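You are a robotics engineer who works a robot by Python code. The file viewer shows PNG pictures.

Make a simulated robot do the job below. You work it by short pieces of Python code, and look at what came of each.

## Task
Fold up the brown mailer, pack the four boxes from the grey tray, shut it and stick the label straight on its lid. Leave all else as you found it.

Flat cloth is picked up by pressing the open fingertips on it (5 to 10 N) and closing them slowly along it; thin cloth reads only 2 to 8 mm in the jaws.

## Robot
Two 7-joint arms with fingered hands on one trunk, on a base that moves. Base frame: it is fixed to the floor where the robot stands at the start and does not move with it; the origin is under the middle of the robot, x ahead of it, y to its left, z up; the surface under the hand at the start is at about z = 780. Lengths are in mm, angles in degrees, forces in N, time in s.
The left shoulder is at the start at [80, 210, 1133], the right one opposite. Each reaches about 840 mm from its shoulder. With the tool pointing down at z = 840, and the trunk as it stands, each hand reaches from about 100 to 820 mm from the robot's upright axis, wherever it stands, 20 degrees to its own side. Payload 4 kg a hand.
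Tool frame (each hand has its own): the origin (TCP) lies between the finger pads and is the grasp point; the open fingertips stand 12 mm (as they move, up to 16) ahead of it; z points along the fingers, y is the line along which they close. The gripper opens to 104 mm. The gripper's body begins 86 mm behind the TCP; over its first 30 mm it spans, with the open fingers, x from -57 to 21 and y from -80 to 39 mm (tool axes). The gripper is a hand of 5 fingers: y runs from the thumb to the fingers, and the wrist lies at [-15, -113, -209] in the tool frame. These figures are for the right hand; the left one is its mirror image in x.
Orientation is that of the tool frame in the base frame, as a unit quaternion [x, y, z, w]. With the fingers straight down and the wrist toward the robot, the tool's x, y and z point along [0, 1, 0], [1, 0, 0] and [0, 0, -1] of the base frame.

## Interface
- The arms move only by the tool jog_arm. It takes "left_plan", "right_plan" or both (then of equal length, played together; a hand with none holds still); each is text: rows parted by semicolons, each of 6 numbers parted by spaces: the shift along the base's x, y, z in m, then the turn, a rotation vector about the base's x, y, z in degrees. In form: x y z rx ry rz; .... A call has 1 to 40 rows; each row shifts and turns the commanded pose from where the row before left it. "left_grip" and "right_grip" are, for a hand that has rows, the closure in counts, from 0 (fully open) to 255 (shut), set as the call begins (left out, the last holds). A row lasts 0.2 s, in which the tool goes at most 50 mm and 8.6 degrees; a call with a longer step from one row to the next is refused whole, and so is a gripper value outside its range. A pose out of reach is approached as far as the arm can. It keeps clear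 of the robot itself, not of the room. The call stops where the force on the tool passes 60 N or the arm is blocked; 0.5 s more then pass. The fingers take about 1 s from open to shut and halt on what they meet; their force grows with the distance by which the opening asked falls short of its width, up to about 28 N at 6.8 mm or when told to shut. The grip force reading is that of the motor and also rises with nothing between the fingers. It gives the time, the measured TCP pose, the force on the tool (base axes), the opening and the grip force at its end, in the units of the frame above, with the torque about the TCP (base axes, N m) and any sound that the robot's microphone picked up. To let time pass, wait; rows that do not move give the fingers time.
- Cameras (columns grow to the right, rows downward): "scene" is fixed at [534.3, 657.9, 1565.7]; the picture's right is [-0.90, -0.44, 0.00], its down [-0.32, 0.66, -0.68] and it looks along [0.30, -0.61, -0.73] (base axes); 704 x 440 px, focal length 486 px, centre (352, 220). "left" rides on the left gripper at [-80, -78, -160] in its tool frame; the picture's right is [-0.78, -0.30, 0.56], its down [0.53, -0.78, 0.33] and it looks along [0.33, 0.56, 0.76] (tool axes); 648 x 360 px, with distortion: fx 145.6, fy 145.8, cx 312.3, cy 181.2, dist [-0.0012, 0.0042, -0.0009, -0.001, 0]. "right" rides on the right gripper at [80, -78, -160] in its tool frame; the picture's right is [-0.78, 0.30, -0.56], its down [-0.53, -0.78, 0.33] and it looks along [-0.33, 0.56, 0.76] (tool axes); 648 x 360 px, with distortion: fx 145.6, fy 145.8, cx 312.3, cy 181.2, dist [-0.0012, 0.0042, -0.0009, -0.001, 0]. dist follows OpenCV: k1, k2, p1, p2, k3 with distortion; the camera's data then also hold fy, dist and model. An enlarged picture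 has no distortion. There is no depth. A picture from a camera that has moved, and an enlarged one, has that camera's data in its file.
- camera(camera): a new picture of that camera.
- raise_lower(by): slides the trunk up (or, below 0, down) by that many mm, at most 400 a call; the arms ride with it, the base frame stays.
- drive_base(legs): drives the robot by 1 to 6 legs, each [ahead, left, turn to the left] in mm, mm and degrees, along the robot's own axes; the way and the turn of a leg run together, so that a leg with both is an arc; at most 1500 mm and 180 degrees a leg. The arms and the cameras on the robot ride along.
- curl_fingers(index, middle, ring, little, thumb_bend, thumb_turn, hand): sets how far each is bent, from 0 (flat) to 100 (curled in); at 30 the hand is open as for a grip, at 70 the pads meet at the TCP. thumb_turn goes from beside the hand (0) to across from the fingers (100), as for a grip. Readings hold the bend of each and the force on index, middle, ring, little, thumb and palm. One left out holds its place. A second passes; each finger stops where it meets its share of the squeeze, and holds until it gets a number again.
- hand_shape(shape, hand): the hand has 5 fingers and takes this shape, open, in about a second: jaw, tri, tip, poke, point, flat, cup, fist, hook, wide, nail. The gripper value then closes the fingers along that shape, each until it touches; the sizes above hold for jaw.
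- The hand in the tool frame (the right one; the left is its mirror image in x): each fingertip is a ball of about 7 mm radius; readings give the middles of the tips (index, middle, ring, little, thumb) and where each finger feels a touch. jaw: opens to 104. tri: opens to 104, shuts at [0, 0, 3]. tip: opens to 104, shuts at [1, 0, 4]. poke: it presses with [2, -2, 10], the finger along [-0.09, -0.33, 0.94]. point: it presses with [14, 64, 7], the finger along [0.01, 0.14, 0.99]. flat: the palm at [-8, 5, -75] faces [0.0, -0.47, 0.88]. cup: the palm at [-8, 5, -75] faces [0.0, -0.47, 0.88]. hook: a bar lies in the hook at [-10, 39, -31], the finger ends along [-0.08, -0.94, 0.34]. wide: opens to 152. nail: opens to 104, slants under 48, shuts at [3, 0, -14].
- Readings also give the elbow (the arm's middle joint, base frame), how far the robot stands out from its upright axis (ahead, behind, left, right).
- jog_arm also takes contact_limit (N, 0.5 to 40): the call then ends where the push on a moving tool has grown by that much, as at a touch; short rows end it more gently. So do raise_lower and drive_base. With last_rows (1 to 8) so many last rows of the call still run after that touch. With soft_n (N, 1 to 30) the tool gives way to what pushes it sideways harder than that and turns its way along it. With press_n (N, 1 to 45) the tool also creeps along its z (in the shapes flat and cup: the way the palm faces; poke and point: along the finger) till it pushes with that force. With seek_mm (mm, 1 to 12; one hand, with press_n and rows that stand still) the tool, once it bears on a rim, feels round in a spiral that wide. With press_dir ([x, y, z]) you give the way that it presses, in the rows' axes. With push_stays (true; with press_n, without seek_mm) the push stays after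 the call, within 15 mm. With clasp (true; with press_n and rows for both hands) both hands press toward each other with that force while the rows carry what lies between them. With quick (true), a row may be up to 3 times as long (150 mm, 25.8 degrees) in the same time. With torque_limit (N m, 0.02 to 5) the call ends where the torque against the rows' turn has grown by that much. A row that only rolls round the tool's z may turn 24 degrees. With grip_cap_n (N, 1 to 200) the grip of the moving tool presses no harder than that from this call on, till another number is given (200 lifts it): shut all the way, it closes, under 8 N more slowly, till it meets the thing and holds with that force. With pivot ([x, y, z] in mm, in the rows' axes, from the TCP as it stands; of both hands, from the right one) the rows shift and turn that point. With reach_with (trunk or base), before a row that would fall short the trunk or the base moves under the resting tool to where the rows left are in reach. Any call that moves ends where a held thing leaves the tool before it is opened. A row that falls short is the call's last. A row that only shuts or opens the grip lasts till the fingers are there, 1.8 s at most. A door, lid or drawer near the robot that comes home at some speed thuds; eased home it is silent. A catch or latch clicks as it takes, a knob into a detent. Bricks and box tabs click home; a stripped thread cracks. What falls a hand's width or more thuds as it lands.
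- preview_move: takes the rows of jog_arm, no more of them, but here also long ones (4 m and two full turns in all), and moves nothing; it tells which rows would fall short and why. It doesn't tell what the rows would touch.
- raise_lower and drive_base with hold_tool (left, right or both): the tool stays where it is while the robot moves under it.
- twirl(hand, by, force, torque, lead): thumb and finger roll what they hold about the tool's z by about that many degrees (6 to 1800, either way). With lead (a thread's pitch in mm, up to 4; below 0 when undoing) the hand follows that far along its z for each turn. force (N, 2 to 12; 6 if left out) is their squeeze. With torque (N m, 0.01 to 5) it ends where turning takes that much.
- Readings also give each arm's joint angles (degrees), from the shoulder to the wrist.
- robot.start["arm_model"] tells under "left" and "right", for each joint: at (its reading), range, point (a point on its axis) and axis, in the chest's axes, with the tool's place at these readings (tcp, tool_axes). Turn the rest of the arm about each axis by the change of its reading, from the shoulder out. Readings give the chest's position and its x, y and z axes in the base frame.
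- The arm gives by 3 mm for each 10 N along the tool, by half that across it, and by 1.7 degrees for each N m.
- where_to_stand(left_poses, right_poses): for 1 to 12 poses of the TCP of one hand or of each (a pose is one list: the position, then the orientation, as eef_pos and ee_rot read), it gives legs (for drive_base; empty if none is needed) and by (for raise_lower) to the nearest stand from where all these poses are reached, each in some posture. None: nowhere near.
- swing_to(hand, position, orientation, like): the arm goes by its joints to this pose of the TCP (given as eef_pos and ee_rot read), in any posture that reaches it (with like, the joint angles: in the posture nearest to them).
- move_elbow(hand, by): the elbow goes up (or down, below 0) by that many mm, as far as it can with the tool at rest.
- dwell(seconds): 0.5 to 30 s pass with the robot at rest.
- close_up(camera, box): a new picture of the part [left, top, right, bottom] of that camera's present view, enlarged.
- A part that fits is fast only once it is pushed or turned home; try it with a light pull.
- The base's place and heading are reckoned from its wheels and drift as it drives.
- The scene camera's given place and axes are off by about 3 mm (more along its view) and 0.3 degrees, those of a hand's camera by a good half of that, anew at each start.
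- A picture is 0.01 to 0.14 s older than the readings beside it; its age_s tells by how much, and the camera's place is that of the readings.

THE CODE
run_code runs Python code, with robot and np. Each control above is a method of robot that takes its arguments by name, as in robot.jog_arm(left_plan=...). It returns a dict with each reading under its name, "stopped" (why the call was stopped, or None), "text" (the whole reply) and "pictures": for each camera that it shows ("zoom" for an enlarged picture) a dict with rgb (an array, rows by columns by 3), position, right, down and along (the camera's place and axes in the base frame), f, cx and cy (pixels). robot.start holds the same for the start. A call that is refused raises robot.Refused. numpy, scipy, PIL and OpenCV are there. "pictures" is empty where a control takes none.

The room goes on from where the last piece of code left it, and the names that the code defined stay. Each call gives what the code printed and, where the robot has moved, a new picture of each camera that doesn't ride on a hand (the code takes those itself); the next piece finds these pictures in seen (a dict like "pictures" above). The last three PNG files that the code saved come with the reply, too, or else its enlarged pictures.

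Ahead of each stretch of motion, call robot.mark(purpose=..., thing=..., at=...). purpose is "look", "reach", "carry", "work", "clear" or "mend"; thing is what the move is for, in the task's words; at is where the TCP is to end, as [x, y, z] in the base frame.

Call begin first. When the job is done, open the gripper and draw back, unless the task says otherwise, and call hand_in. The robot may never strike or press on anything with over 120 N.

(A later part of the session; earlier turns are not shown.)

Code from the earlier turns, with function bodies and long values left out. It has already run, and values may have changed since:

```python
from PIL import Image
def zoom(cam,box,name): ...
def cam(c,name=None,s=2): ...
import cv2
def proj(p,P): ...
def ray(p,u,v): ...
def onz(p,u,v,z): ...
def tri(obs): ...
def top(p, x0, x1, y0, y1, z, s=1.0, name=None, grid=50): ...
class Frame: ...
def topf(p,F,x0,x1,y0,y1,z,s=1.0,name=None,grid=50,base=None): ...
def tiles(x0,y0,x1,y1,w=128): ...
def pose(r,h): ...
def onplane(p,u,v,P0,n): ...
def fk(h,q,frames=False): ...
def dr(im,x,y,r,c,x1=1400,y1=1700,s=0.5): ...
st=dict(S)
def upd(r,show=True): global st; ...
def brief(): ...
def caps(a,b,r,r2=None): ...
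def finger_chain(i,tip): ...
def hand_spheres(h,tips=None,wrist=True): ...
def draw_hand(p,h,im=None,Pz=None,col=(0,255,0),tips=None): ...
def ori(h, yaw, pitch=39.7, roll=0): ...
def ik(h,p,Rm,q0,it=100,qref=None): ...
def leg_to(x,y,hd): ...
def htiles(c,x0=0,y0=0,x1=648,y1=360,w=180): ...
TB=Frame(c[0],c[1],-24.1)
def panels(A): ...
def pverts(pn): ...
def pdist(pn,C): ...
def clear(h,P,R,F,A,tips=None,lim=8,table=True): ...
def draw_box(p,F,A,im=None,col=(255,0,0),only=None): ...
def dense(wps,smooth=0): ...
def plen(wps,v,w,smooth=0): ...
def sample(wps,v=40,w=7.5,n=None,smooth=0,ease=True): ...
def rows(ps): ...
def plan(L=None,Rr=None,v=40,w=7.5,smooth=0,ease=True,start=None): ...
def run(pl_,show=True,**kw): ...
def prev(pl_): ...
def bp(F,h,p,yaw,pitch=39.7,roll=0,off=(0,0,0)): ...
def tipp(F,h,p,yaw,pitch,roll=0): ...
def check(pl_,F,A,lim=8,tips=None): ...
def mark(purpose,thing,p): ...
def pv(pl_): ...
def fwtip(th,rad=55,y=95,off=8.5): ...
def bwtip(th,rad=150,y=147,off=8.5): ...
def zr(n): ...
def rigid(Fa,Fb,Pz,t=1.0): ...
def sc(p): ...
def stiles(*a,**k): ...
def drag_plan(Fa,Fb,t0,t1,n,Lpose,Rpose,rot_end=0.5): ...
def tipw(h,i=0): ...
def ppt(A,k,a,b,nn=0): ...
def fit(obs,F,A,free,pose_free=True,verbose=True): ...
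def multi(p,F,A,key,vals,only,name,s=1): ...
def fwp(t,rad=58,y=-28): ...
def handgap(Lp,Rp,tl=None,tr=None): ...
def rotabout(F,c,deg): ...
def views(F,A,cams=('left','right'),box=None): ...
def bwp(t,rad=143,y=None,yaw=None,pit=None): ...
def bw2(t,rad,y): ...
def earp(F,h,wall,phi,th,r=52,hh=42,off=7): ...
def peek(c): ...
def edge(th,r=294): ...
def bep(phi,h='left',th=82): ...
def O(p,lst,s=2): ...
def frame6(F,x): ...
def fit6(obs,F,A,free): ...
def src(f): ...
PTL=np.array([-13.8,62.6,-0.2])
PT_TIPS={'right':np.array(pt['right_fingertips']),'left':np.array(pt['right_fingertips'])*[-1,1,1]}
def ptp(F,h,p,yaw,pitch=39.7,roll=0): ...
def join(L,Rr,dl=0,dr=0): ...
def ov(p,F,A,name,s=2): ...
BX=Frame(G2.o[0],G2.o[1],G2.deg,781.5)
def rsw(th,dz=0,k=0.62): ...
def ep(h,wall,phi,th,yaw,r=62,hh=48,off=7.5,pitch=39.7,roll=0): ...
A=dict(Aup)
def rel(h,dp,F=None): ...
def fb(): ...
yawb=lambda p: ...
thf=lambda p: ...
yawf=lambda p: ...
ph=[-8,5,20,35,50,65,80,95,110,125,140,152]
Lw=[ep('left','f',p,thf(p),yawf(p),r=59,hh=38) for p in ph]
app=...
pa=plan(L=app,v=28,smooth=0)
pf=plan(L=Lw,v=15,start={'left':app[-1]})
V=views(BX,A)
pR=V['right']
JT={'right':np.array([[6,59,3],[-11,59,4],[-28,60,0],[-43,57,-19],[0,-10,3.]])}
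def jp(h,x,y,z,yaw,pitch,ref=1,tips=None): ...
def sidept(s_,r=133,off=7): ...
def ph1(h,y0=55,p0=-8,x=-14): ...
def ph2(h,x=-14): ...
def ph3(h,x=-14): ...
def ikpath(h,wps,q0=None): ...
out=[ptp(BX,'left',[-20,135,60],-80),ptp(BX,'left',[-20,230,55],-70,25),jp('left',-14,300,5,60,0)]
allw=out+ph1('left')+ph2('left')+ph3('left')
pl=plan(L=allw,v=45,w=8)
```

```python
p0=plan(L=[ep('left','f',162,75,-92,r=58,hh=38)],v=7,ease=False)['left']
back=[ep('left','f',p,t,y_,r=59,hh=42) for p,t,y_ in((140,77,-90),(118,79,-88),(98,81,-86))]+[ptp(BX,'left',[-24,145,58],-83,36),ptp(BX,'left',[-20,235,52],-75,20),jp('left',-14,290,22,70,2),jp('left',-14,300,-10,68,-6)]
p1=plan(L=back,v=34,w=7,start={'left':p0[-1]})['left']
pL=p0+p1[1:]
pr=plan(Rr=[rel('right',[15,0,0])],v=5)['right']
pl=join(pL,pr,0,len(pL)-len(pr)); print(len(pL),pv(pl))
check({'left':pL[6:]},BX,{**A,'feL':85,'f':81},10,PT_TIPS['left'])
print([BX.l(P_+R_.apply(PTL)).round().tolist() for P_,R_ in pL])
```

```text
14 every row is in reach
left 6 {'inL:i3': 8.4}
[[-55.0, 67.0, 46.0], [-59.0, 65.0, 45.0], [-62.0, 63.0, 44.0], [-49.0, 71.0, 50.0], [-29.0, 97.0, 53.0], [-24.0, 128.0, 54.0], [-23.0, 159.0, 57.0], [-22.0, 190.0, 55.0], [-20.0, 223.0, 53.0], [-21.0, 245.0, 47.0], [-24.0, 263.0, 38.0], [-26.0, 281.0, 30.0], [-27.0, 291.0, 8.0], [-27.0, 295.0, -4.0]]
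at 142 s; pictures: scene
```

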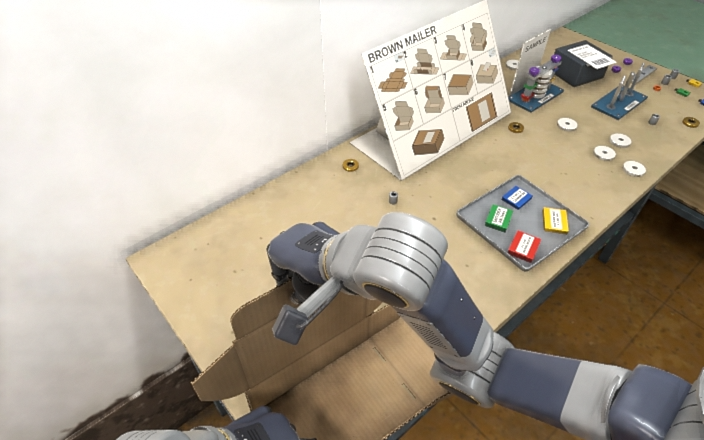

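```python
back[-2]=jp('left',-14,298,24,70,2); back[-1]=jp('left',-14,304,-10,68,-6)
p1=plan(L=back,v=34,w=7,start={'left':p0[-1]})['left']
mark('work','brown mailer: fold the front left ear in',p0[-1][0])
r=run({'left':p0},False); fb()
pl=join(p1,pr,0,len(p1)-len(pr))
mark('reach','brown mailer: left side wall',p1[-1][0])
r=run(pl)
upd(robot.curl_fingers(hand='left',index=30,middle=30,ring=30,little=30,thumb_bend=68,thumb_turn=100)); fb()
print(st['left_fingertips'],st['left_bend'])
A.update(feL=85,f=81,b=85)
V=views(BX,A)
```

```text
left F [0.7 0.5 0.3] T [-0.02  0.01  0.02] tip [-61.8  60.7  45.4] tcp [-46.1 123.2  45. ]
right F [ 0.7 -0.6 12.1] T [-0.01  0.03 -0.03] tip [ 73.7  23.8 256.3] tcp [ 68.6  17.1 259.9]
left err [ 1.6 -0.5 -0.6] [-0.4 -0.  -0.4]
right err [ 1.1  0.9 -0.7] [0.1 0.2 0.1]
t 145.2 stopped: None
  left [834.4, 699.2, 731.5] F [0.1, 0.0, -0.3] T [0.01, 0.04, 0.0] w 96.2 ff [0.0, 0.0, 0.0, 0.0, 0.0, 0.1] q [63.7, 38.6, -56.3, 39.8, 112.9, -98.7, -114.1]
  right [773.8, 358.8, 1040.7] F [-0.2, -1.6, 9.8] T [0.0, 0.07, -0.02] w 0.1 ff [22.6, 4.5, 2.5, 0.8, 29.7, 0.0] q [-4.0, 56.8, -22.9, 103.9, 4.3, -112.2, 26.0]
  !! right_touch: [[7.3, 0.8, 3.6], [-10.8, -1.8, 1.9], [-26.1, -3.6, -0.7], [-40.9, -4.1, -13.6], [0.2, -2.8, 2.1]]
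t 146.5 stopped: None
  left [834.5, 699.3, 731.5] F [0.4, 0.4, 1.0] T [0.03, -0.01, -0.01] w 50.3 ff [0.0, 0.0, 0.1, 0.1, 0.0, 0.0] q [63.8, 38.6, -56.4, 40.0, 112.8, -98.6, -113.9]
  right [773.7, 358.9, 1040.7] F [-1.3, -1.8, 10.6] T [-0.01, 0.07, -0.04] w 0.1 ff [22.6, 4.5, 2.7, 0.8, 29.8, 0.1] q [-4.0, 56.8, -22.9, 103.9, 4.2, -112.2, 26.0]
  !! right_touch: [[6.9, 0.5, 4.2], [-11.4, -1.7, 2.3], [-25.5, -3.7, -0.5], [-41.5, -4.3, -14.5], [-0.8, -3.1, 2.8]]
left F [0.2 0.5 1. ] T [ 0.03  0.01 -0.01] tip [-19.1 305.  -10.7] tcp [-28.9 345.3 -50. ]
right F [-0.3 -2.2 10.6] T [-0.04  0.06 -0.04] tip [ 88.7  25.7 257.3] tcp [ 84.   18.4 259.2]
[[-5.8, 56.8, 2.2], [9.5, 3.3, -26.3], [26.4, -1.0, -31.7], [37.8, -2.8, -41.2], [0.5, -8.7, 2.1]] [31.0, 80.0, 82.0, 83.0, 68.0, 100.0]
at 146 s; pictures: scene, left.png, right.png
```

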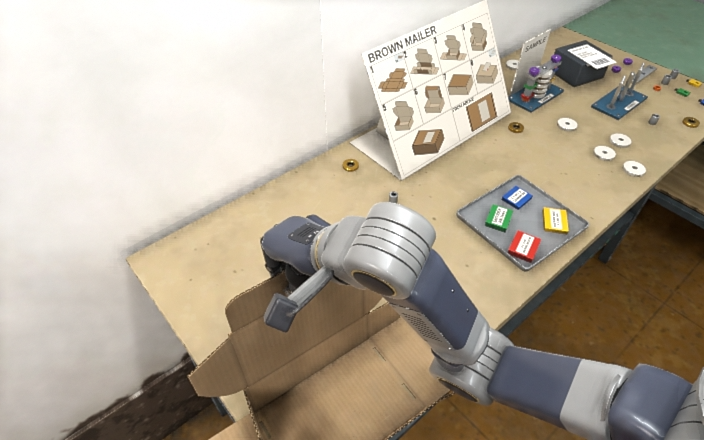

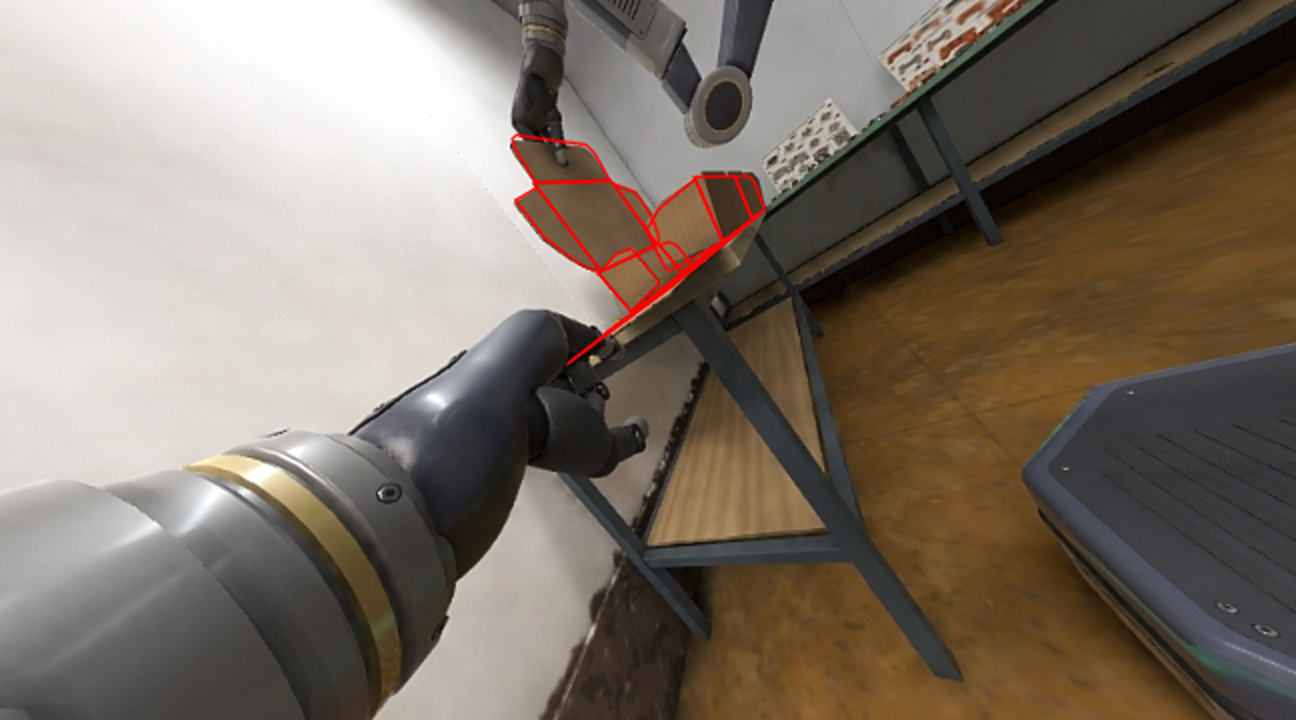

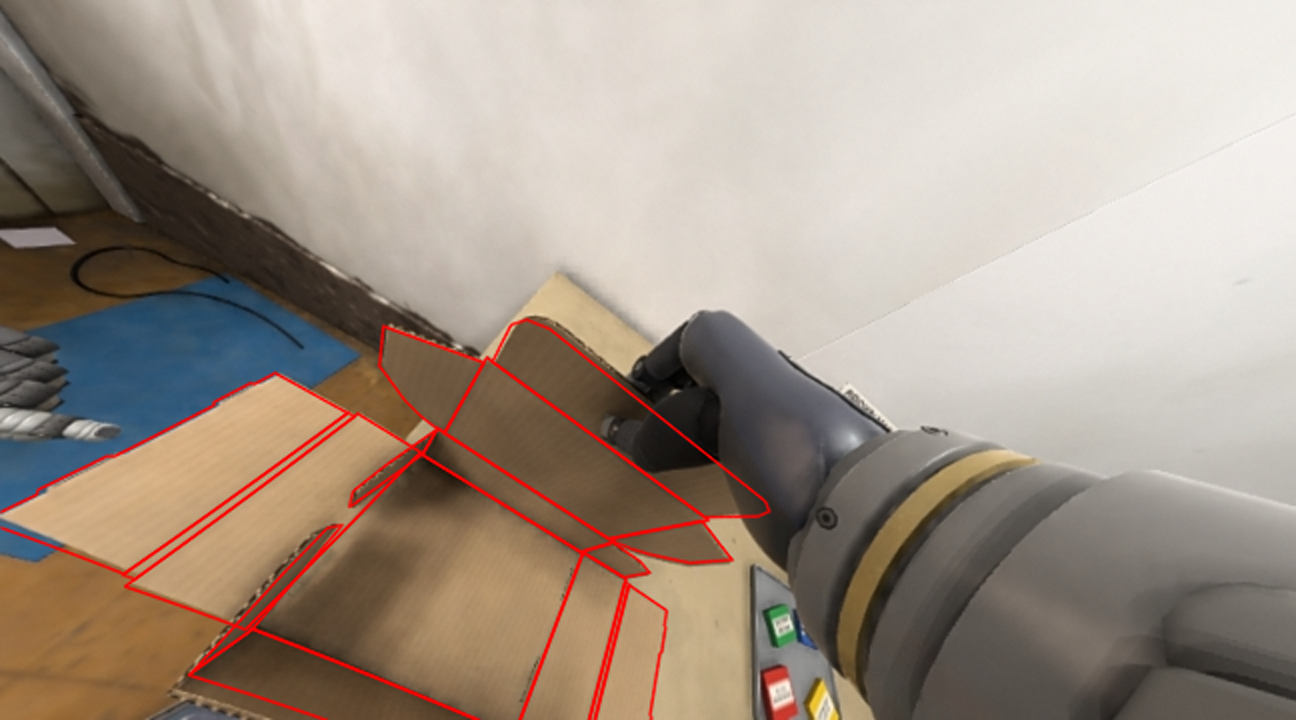

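```python
r=robot.camera(camera='left'); print([k for k in r.keys()][:12]); print(r.get('left_bend'),r.get('left_fingertips'),r.get('time_s'))
z1=zoom('right',[60,200,260,360],'zr.png'); ov(z1,BX,{**A,'f':77,'feL':82},'zr.png')
z2=zoom('left',[250,55,400,165],'zl.png'); ov(z2,BX,{**A,'f':77,'feL':82},'zl.png')
```

```text
['stopped', 'text', 'taken', 'pictures']
None None None
at 146 s; pictures: zr.png, zl.png
```

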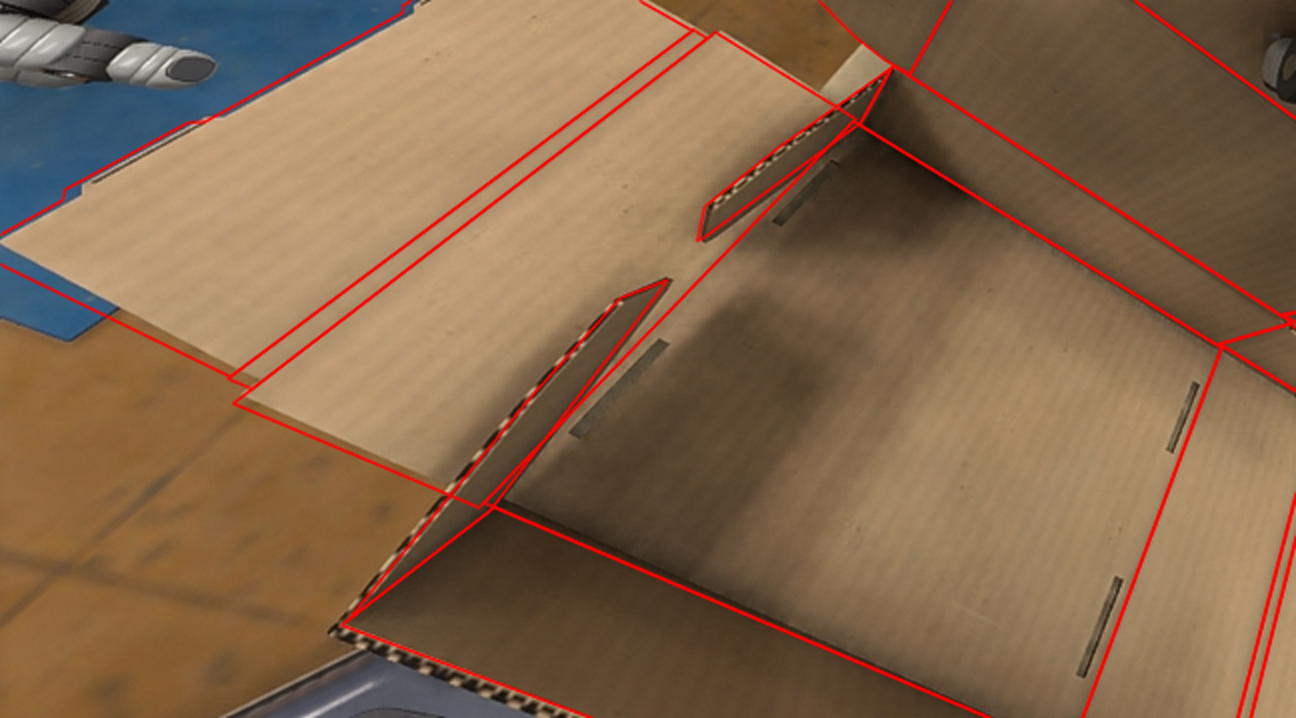

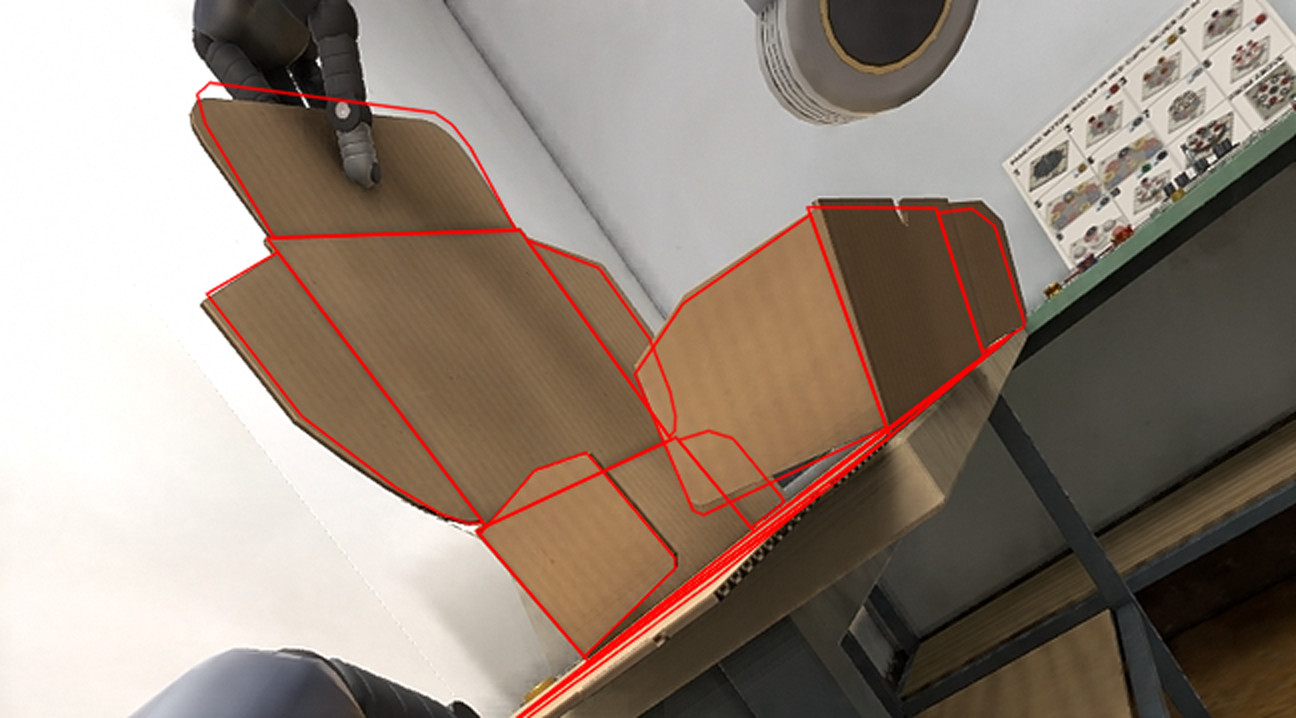

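```python
upd(robot.curl_fingers(hand='left',middle=30,ring=30,little=30))
print(st['left_fingertips'],st['left_bend'])
A.update(f=77,feL=81,beL=79,sL=-3)
```

```text
t 147.8 stopped: None
  left [834.3, 699.2, 731.0] F [0.7, 0.0, 0.0] T [-0.01, -0.02, -0.01] w 54.8 ff [0.0, 0.1, 0.0, 0.1, 0.0, 0.1] q [63.8, 38.6, -56.4, 39.9, 112.8, -98.6, -114.0]
  right [773.7, 358.9, 1040.6] F [-0.9, -1.4, 10.5] T [0.03, 0.04, 0.0] w 0.1 ff [22.5, 4.3, 2.3, 1.1, 29.6, 0.0] q [-4.0, 56.8, -22.8, 103.9, 4.3, -112.2, 26.0]
  !! right_touch: [[7.2, 1.0, 3.7], [-10.5, -1.6, 3.3], [-26.3, -4.0, -0.9], [-40.8, -4.6, -13.7], [-1.4, -2.4, 4.1]]
[[-6.1, 59.6, 3.4], [10.5, 41.1, -3.0], [26.7, 32.2, -8.1], [44.9, 16.1, -24.1], [0.7, -11.0, 3.1]] [30.0, 46.0, 55.0, 70.0, 67.0, 100.0]
at 148 s; pictures: scene
```

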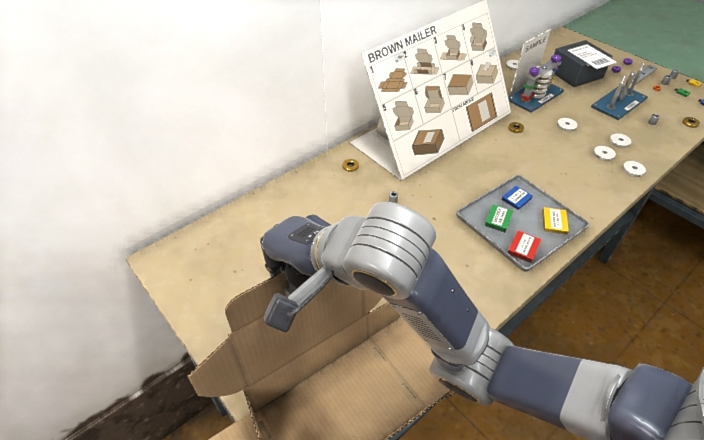

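```python
def sp_(h,s_,x=-14): return jp(h,x,*sidept(s_),np.interp(s_,[-17,80],[68,90]),np.interp(s_,[-17,90],[-8,-6]))
a=plan(L=[jp('left',-14,284,-38,68,-8),sp_('left',-17)],v=28)['left']
b=plan(L=[sp_('left',s_) for s_ in(-8,5,18,31,44,55)],v=22,start={'left':a[-1]})['left']
pl={'left':a+b[1:]}; print(len(pl['left']),pv(pl))
check({'left':a},BX,{**A,'sL':-4},8,JT['left'])
mark('work','brown mailer: raise the left side wall',b[-1][0])
r=run(pl); fb(); print(st['left_fingertips'],st['left_bend'])
A['sL']=55
V=views(BX,A)
```

```text
14 every row is in reach
left 3 {'inL:m2': 0.2, 'inL:m1': 3.5, 'inL:r2': 7.9}
left 4 {'inL:m2': -6.7, 'inL:m1': -7.2, 'inL:i1': 5.6, 'inL:i2': 7.2, 'inL:r1': 3.2, 'inL:r2': 2.1}
left err [-1.5  0.4  1.8] [ 0.2 -0.   0. ]
t 150.9 stopped: None
  left [793.0, 606.5, 849.3] F [0.9, 1.0, -1.3] T [0.0, 0.01, -0.02] w 53.4 ff [1.0, 0.0, 0.0, 0.0, 0.0, 0.0] q [58.4, 40.6, -58.5, 65.1, 116.7, -97.4, -91.6]
  right [773.8, 359.0, 1040.7] F [-1.3, -2.0, 10.5] T [0.03, 0.06, 0.0] w 0.1 ff [21.2, 3.9, 1.9, 1.6, 28.0, 0.0] q [-4.0, 56.9, -22.8, 103.9, 4.3, -112.3, 26.0]
  !! left_touch: [[-9.5, 64.3, 7.4], -, -, -, -]
  !! right_touch: [[7.2, 1.0, 3.6], [-9.7, -2.5, 3.3], [-26.1, -3.7, -1.1], [-42.2, -5.5, -14.4], [-1.0, -2.7, 4.0]]
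left F [ 0.3  1.3 -1.3] T [-0.    0.01 -0.02] tip [-21.5 201.7 107.2] tcp [-19.9 244.   67.8]
right F [-0.2 -2.4 10.5] T [-0.    0.07  0.  ] tip [ 88.2  24.6 257. ] tcp [ 84.   18.6 259.2]
[[-5.9, 57.5, 3.0], [11.2, 58.7, 4.5], [27.2, 60.0, 0.2], [44.3, 53.7, -17.3], [0.7, -11.0, 3.1]] [31.0, 30.0, 30.0, 34.0, 68.0, 100.0]
at 151 s; pictures: scene, left.png, right.png
```

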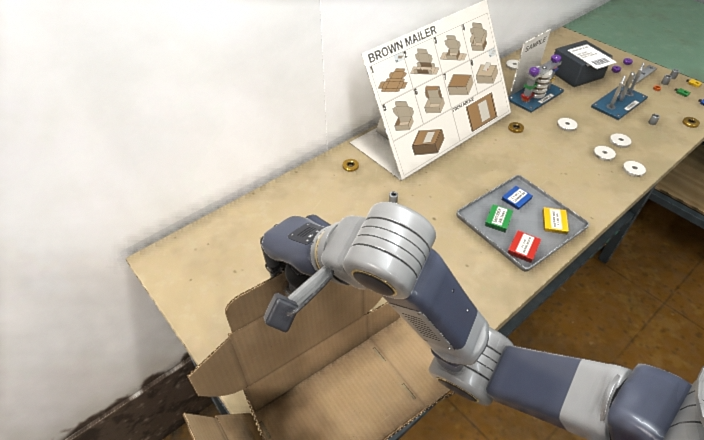

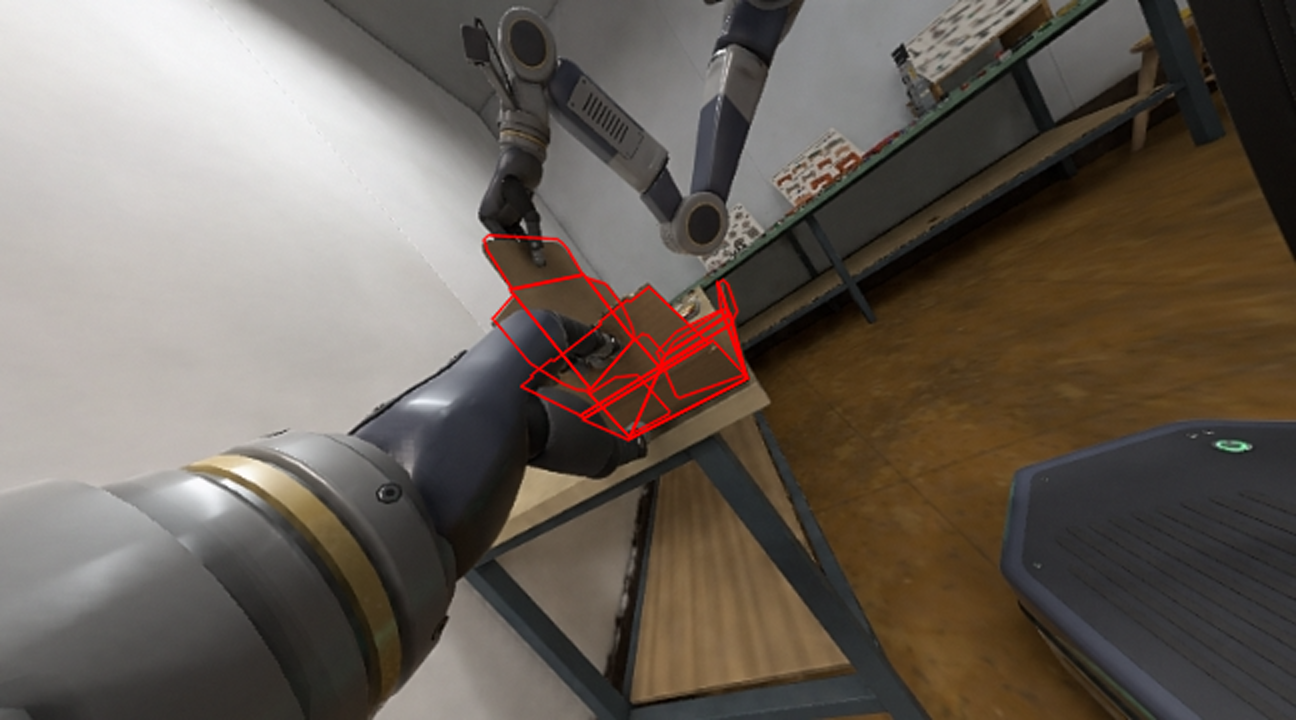

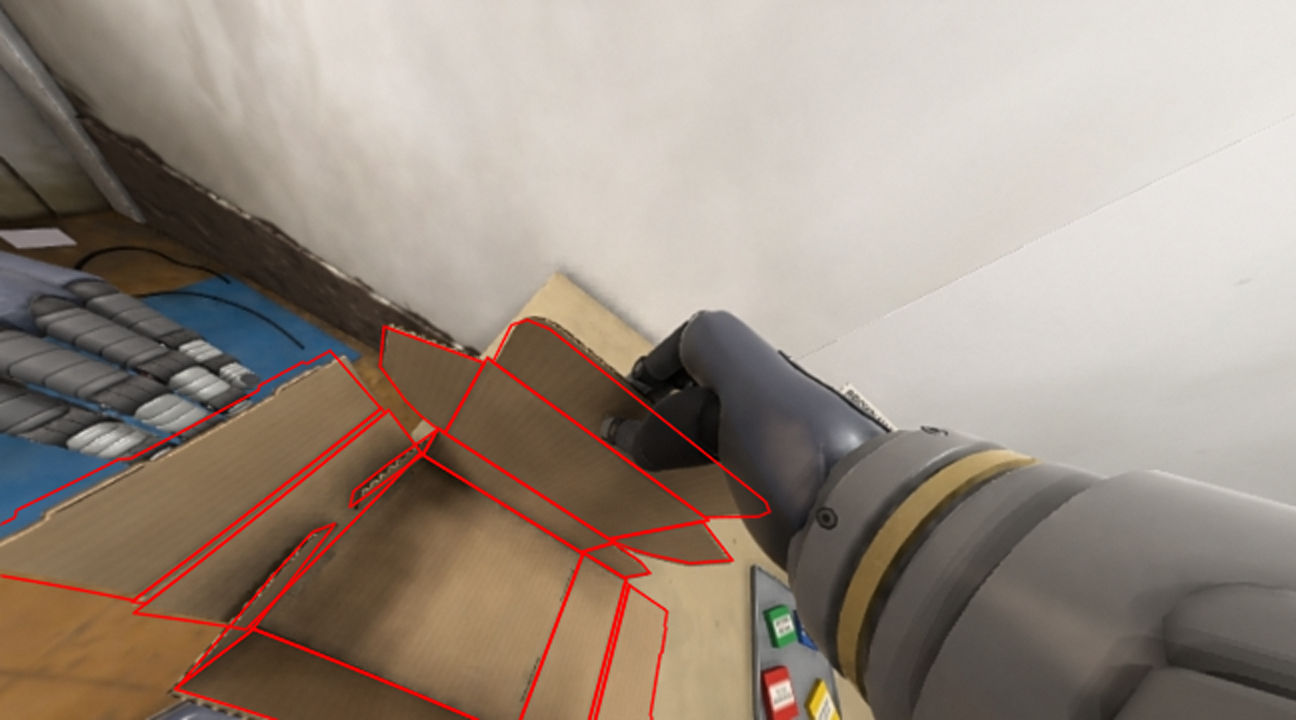

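```python
W=[sp_('left',s_) for s_ in(66,78,88)]+[jp('left',-14,112,132,90,-5)]
pl=plan(L=W,v=17); print(len(pl['left']),pv(pl))
mark('work','brown mailer: raise the left side wall',W[-1][0])
r=run(pl); fb()
A.update(sL=91,r1L=8,r2L=3,feL=90,beL=90)
V=views(BX,A)
z1=zoom('right',[60,170,260,360],'zr.png')
```

```text
8 every row is in reach
left err [ 0.7 -0.8 -0.2] [0.1 0.2 0.1]
t 152.8 stopped: None
  left [756.3, 526.6, 874.6] F [0.9, 1.0, 0.1] T [-0.05, 0.05, 0.02] w 55.1 ff [1.5, 0.0, 0.0, 0.1, 0.1, 0.0] q [49.3, 40.5, -59.8, 73.3, 116.0, -89.1, -84.3]
  right [773.7, 359.0, 1040.6] F [-0.6, -1.1, 11.2] T [0.01, 0.03, -0.01] w 0.1 ff [21.6, 3.8, 1.8, 1.8, 28.3, 0.0] q [-4.0, 56.9, -22.8, 103.9, 4.3, -112.3, 26.0]
  !! left_touch: [[-10.1, 66.2, 6.8], -, -, -, -]
  !! right_touch: [[7.7, 0.3, 3.7], [-10.7, -1.7, 4.1], [-26.8, -4.4, -1.0], [-41.8, -3.3, -13.6], [-0.4, -2.4, 4.4]]
left F [0.3 1.3 0.1] T [-0.07  0.02  0.02] tip [-18.4 111.7 133. ] tcp [-13.  156.4  93.1]
right F [ 0.  -1.3 11.2] T [-0.01  0.03 -0.01] tip [ 87.6  26.3 255.3] tcp [ 83.9  18.5 259.1]
at 153 s; pictures: scene, left.png, right.png, zr.png
```

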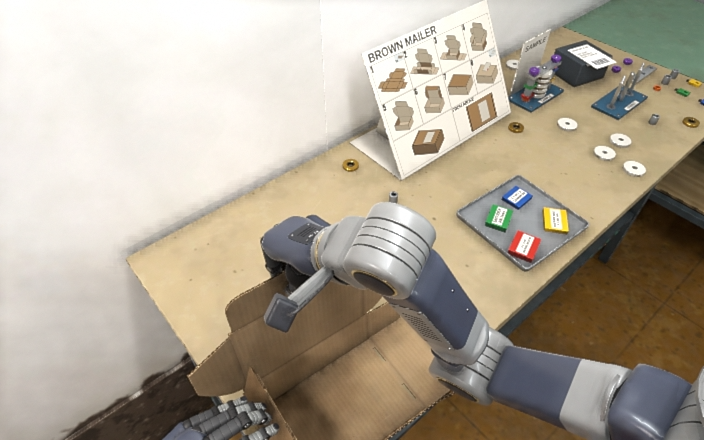

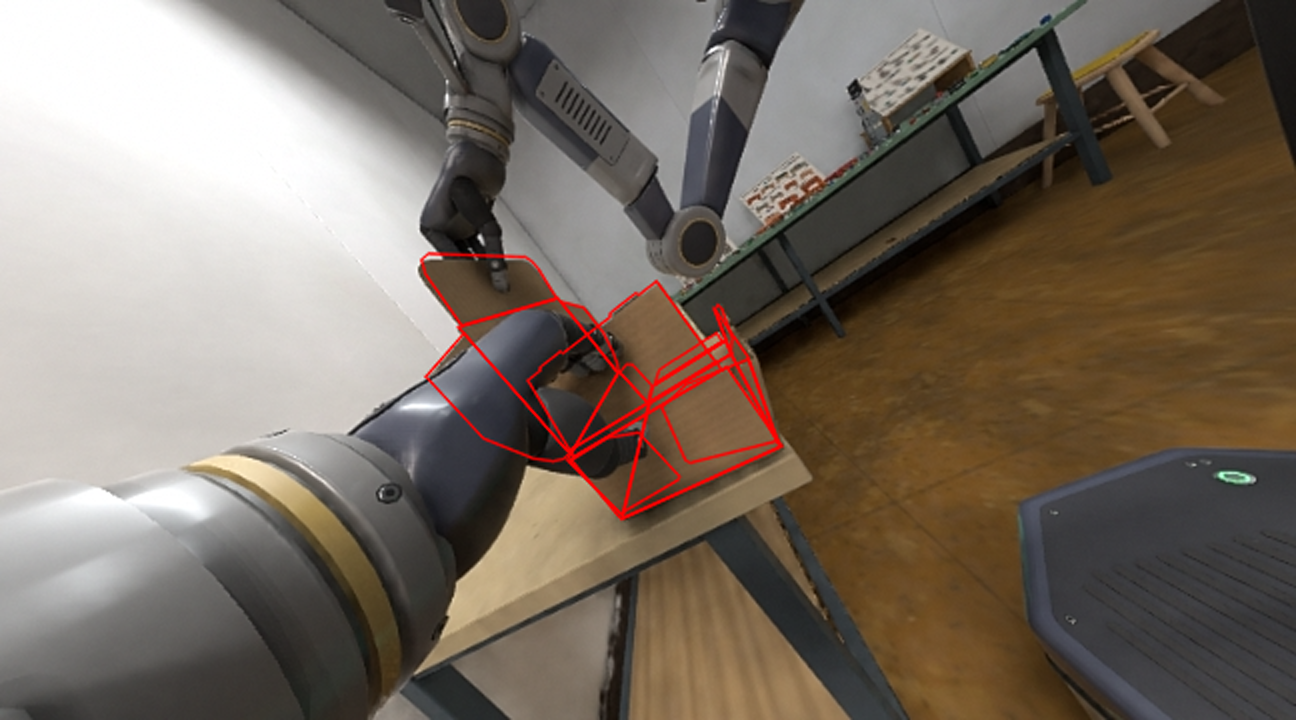

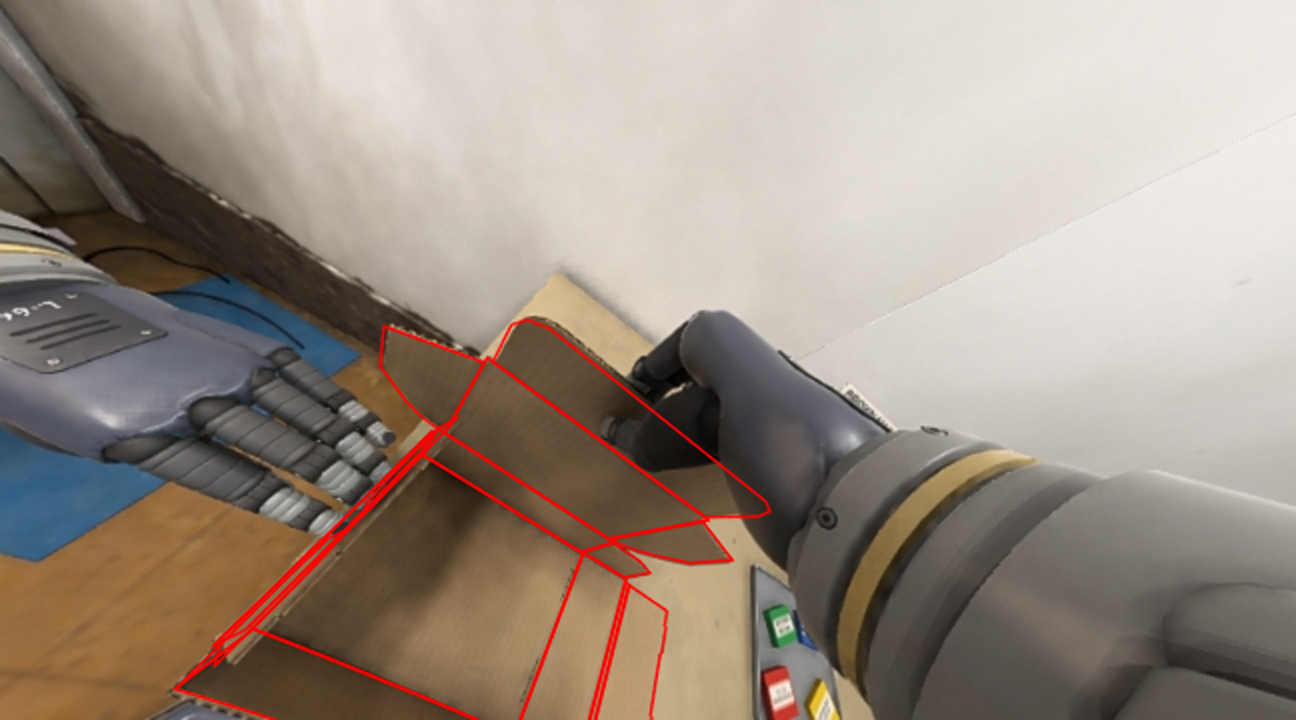

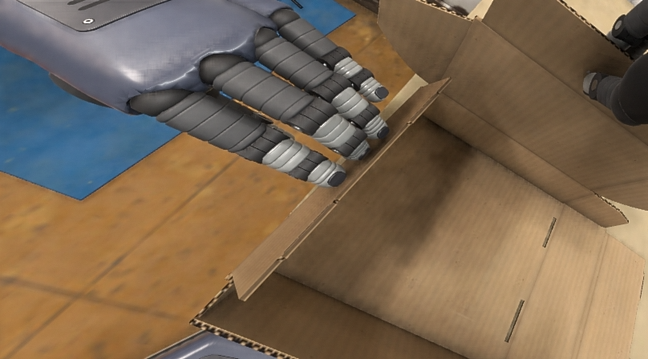

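```python
W=[jp('left',-14,95,124,90,-3),jp('left',-14,83,112,90,-1),jp('left',-14,127.5,55,90,1,4)]
pL=plan(L=W,v=11,w=4)['left']
pr=plan(Rr=[rel('right',[-8,0,0])],v=4)['right']
pl=join(pL,pr); print(len(pL),pv(pl))
mark('work','brown mailer: fold the left inner wall over',W[-1][0])
r=run(pl); fb(); print('thumb',BX.l(tipw('left',4)).round(1))
A.update(sL=91,r1L=45,r2L=32,b=87,f=80)
V=views(BX,A)
z1=zoom('right',[60,170,260,360],'zr.png')
```

```text
7 every row is in reach
left err [0.3 1.7 1.7] [-0.6  0.3 -0.2]
right err [-1.  -1.4  0.1] [-0.2 -0.4 -0. ]
t 154.5 stopped: None
  left [738.7, 498.4, 846.8] F [1.7, 1.0, 3.1] T [-0.11, 0.05, 0.03] w 54.9 ff [0.0, 2.6, 0.1, 0.1, 0.2, 0.1] q [46.7, 39.2, -63.6, 75.7, 110.2, -83.1, -83.6]
  right [765.7, 361.5, 1040.7] F [0.1, -0.6, 12.9] T [0.0, 0.0, -0.05] w 0.1 ff [21.8, 4.1, 1.8, 1.2, 27.9, 0.0] q [-4.2, 56.3, -23.1, 105.6, 3.9, -113.2, 26.4]
  !! left_touch: [-, [10.6, 55.8, 11.4], -, -, -]
  !! right_touch: [[6.3, 1.1, 4.2], [-10.6, -2.3, 4.2], [-26.9, -3.3, -0.5], [-41.3, -5.1, -14.8], [-0.6, -4.0, 3.8]]
left F [1.  1.7 3.1] T [-0.12 -0.01  0.03] tip [-20.5  75.  100.8] tcp [-14.6 123.2  65.3]
right F [ 0.4 -0.5 12.9] T [ 0.    0.   -0.05] tip [ 79.4  24.6 255.4] tcp [ 75.7  16.8 259.2]
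thumb [-13.8 129.7  55.9]
at 155 s; pictures: scene, left.png, right.png, zr.png
```

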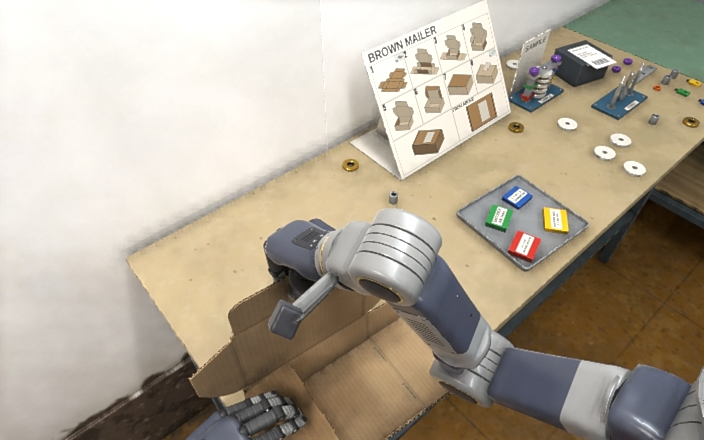

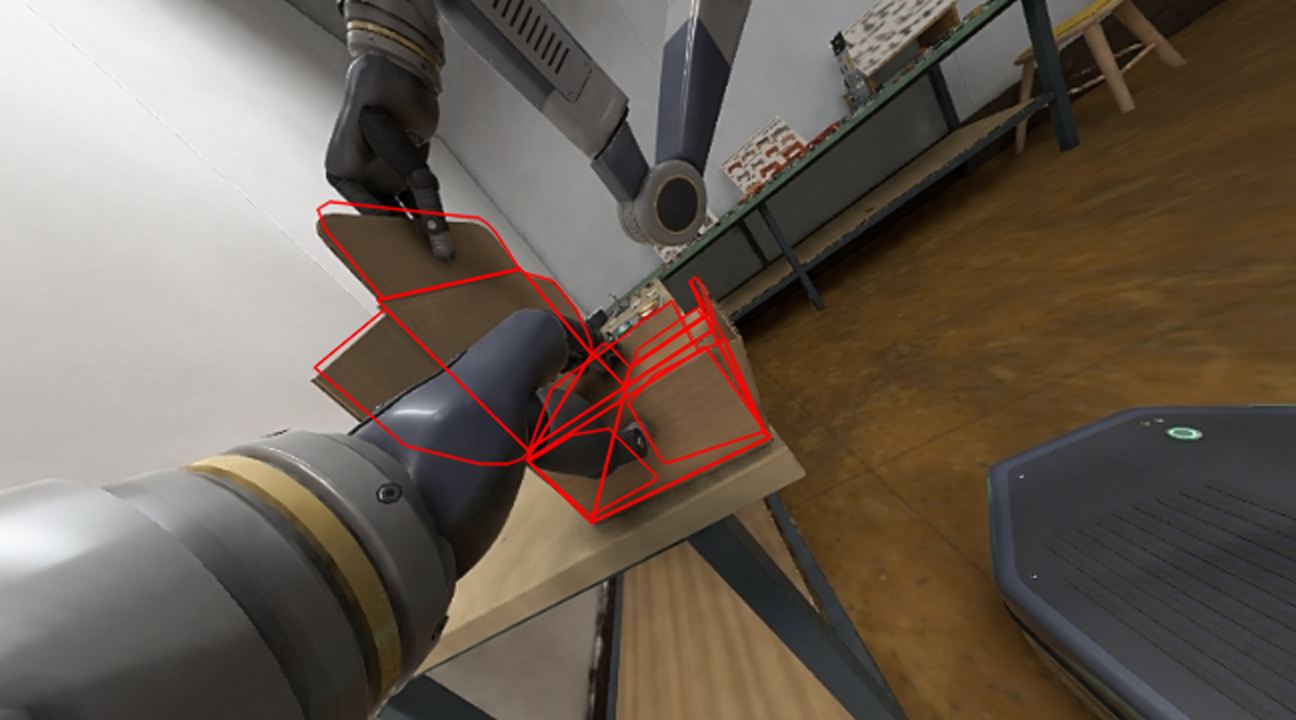

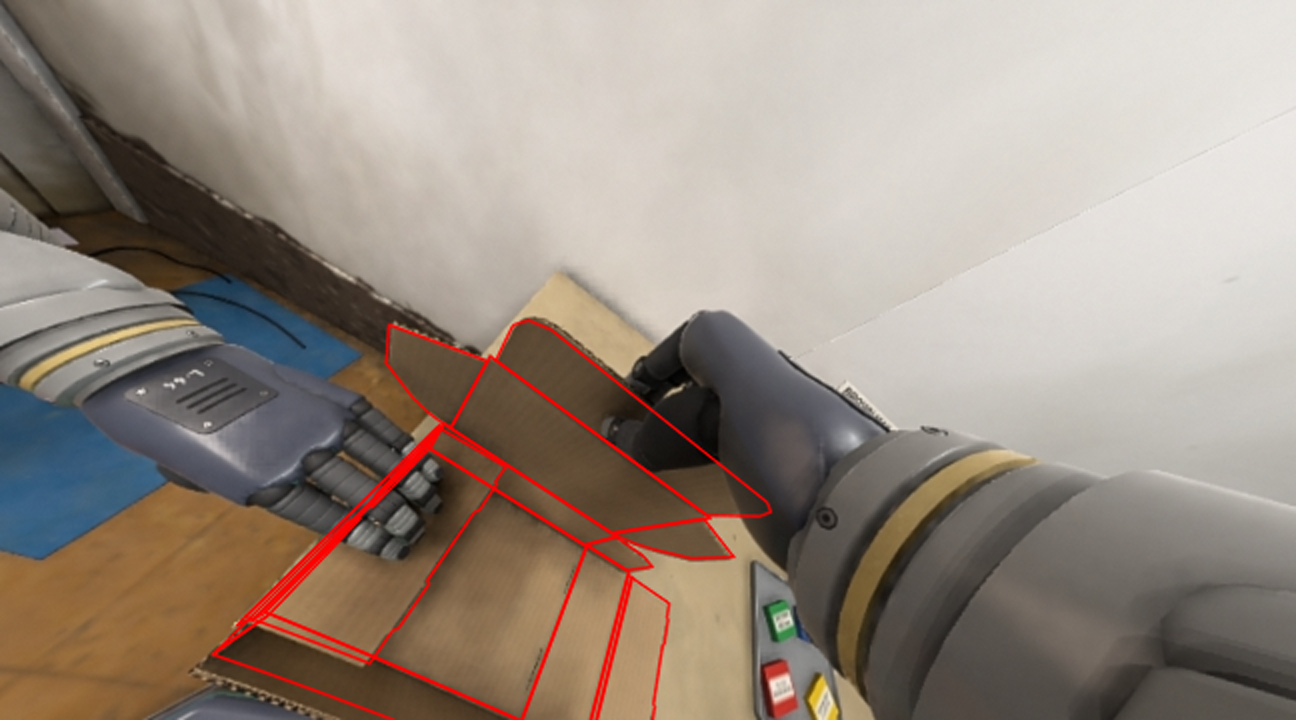

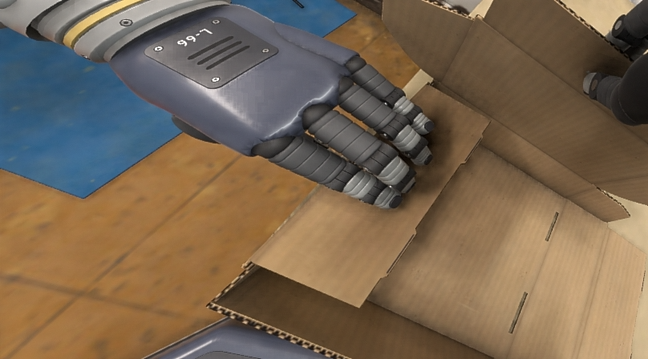

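```python
z1=zoom('right',[80,270,200,360],'zr.png'); ov(z1,BX,{**A,'f':76,'feL':100},'zr.png')
z2=zoom('left',[300,130,410,240],'zl.png'); Image.fromarray(cv2.resize(z2['rgb'],None,fx=2,fy=2,interpolation=cv2.INTER_CUBIC)).save('zl.png')
```

```text
at 155 s; pictures: zr.png, zl.png
```

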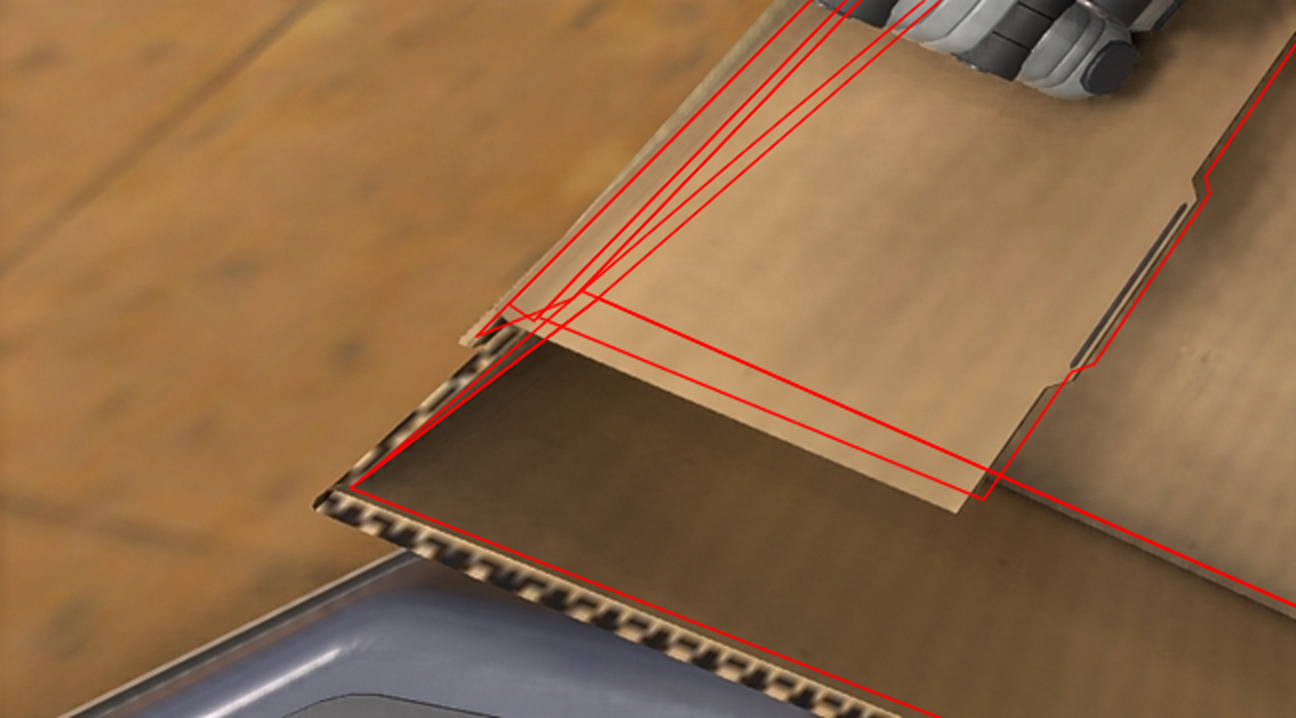

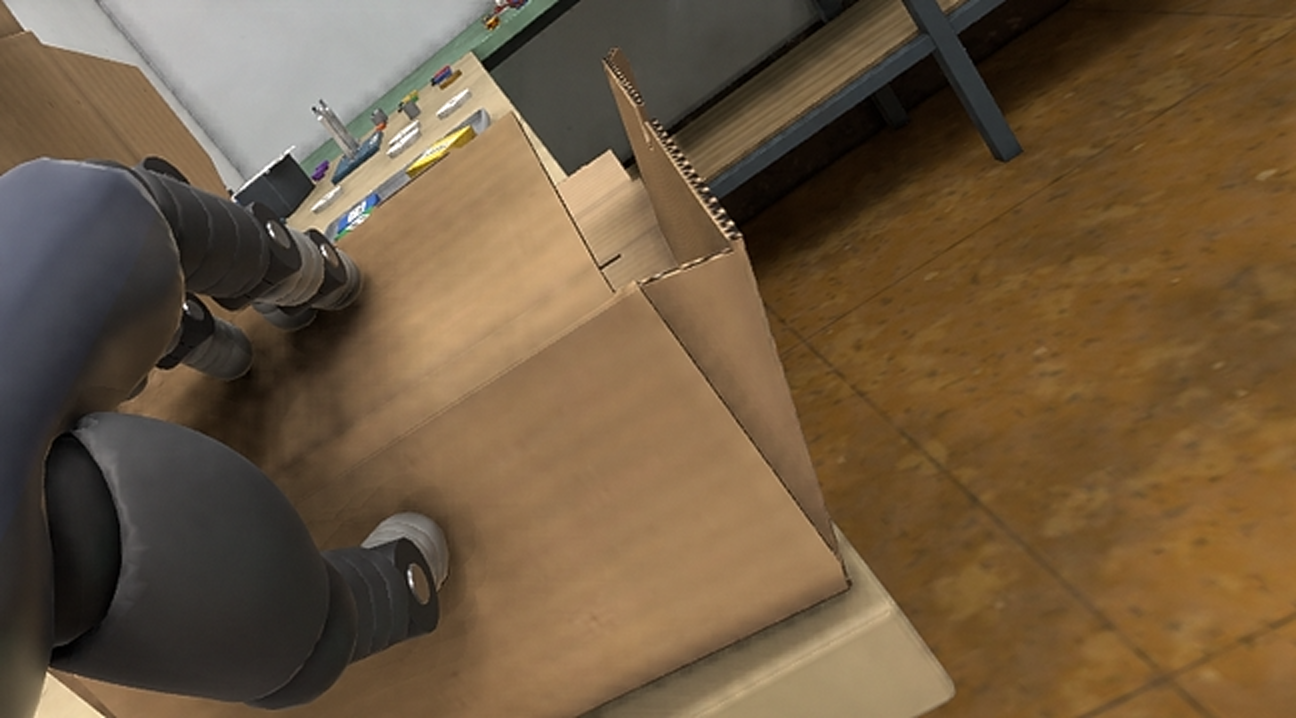

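```python
JT['left'][4]=[0.7,-11,3.1]
W=[jp('left',-14,127.5,50,90,12,4),jp('left',-14,127,45,90,23,4),jp('left',-14,127,41,90,33,4)]
pl=plan(L=W,v=12,w=5); print(len(pl['left']),pv(pl))
print([BX.l(P_+R_.apply(JT['left'][1])).round().tolist() for P_,R_ in pl['left']])
mark('work','brown mailer: fold the left inner wall down',W[-1][0])
r=run(pl); fb(); print('thumb',BX.l(tipw('left',4)).round(1))
A.update(sL=90,r1L=75,r2L=53,f=84)
V=views(BX,A)
z1=zoom('right',[60,170,260,360],'zr.png')
```

```text
9 every row is in reach
[[-4.0, 75.0, 100.0], [-4.0, 73.0, 96.0], [-4.0, 69.0, 89.0], [-4.0, 65.0, 82.0], [-4.0, 63.0, 74.0], [-4.0, 60.0, 67.0], [-4.0, 59.0, 59.0], [-4.0, 58.0, 52.0], [-4.0, 57.0, 48.0]]
left err [-0.5 -2.9 13.6] [-3.6  0.5  0.4]
t 156.9 stopped: None
  left [734.8, 489.7, 840.5] F [3.2, 3.8, 29.7] T [-1.66, 0.79, -0.06] w 61.0 ff [11.5, 16.2, 1.3, 0.0, 5.3, 0.0] q [41.1, 53.1, -72.7, 88.0, 90.8, -76.2, -59.4]
  right [765.9, 363.2, 1041.2] F [-0.9, -1.4, 10.9] T [0.01, 0.01, 0.0] w 0.1 ff [21.6, 4.0, 1.9, 2.0, 28.0, 0.0] q [-4.1, 56.2, -23.1, 105.4, 3.9, -113.0, 26.3]
  !! left_touch: [[-7.4, 59.5, 5.3], [11.3, 62.0, 6.1], [27.7, 57.3, 3.5], -, [0.6, -7.9, 4.5]]
  !! right_touch: [[7.3, 1.5, 4.8], [-9.4, -2.1, 4.0], [-27.4, -3.8, 0.3], [-40.9, -5.0, -13.4], [-1.2, -3.4, 3.2]]
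left F [ 0.9  4.9 29.7] T [-1.83 -0.12 -0.06] tip [-20.4  51.9  68. ] tcp [-13.7 113.7  59. ]
right F [-0.1 -1.7 10.9] T [0.   0.01 0.  ] tip [ 78.8  26.1 255.9] tcp [ 75.1  18.4 259.7]
thumb [-14.1 127.3  54.4]
at 157 s; pictures: scene, left.png, right.png, zr.png
```

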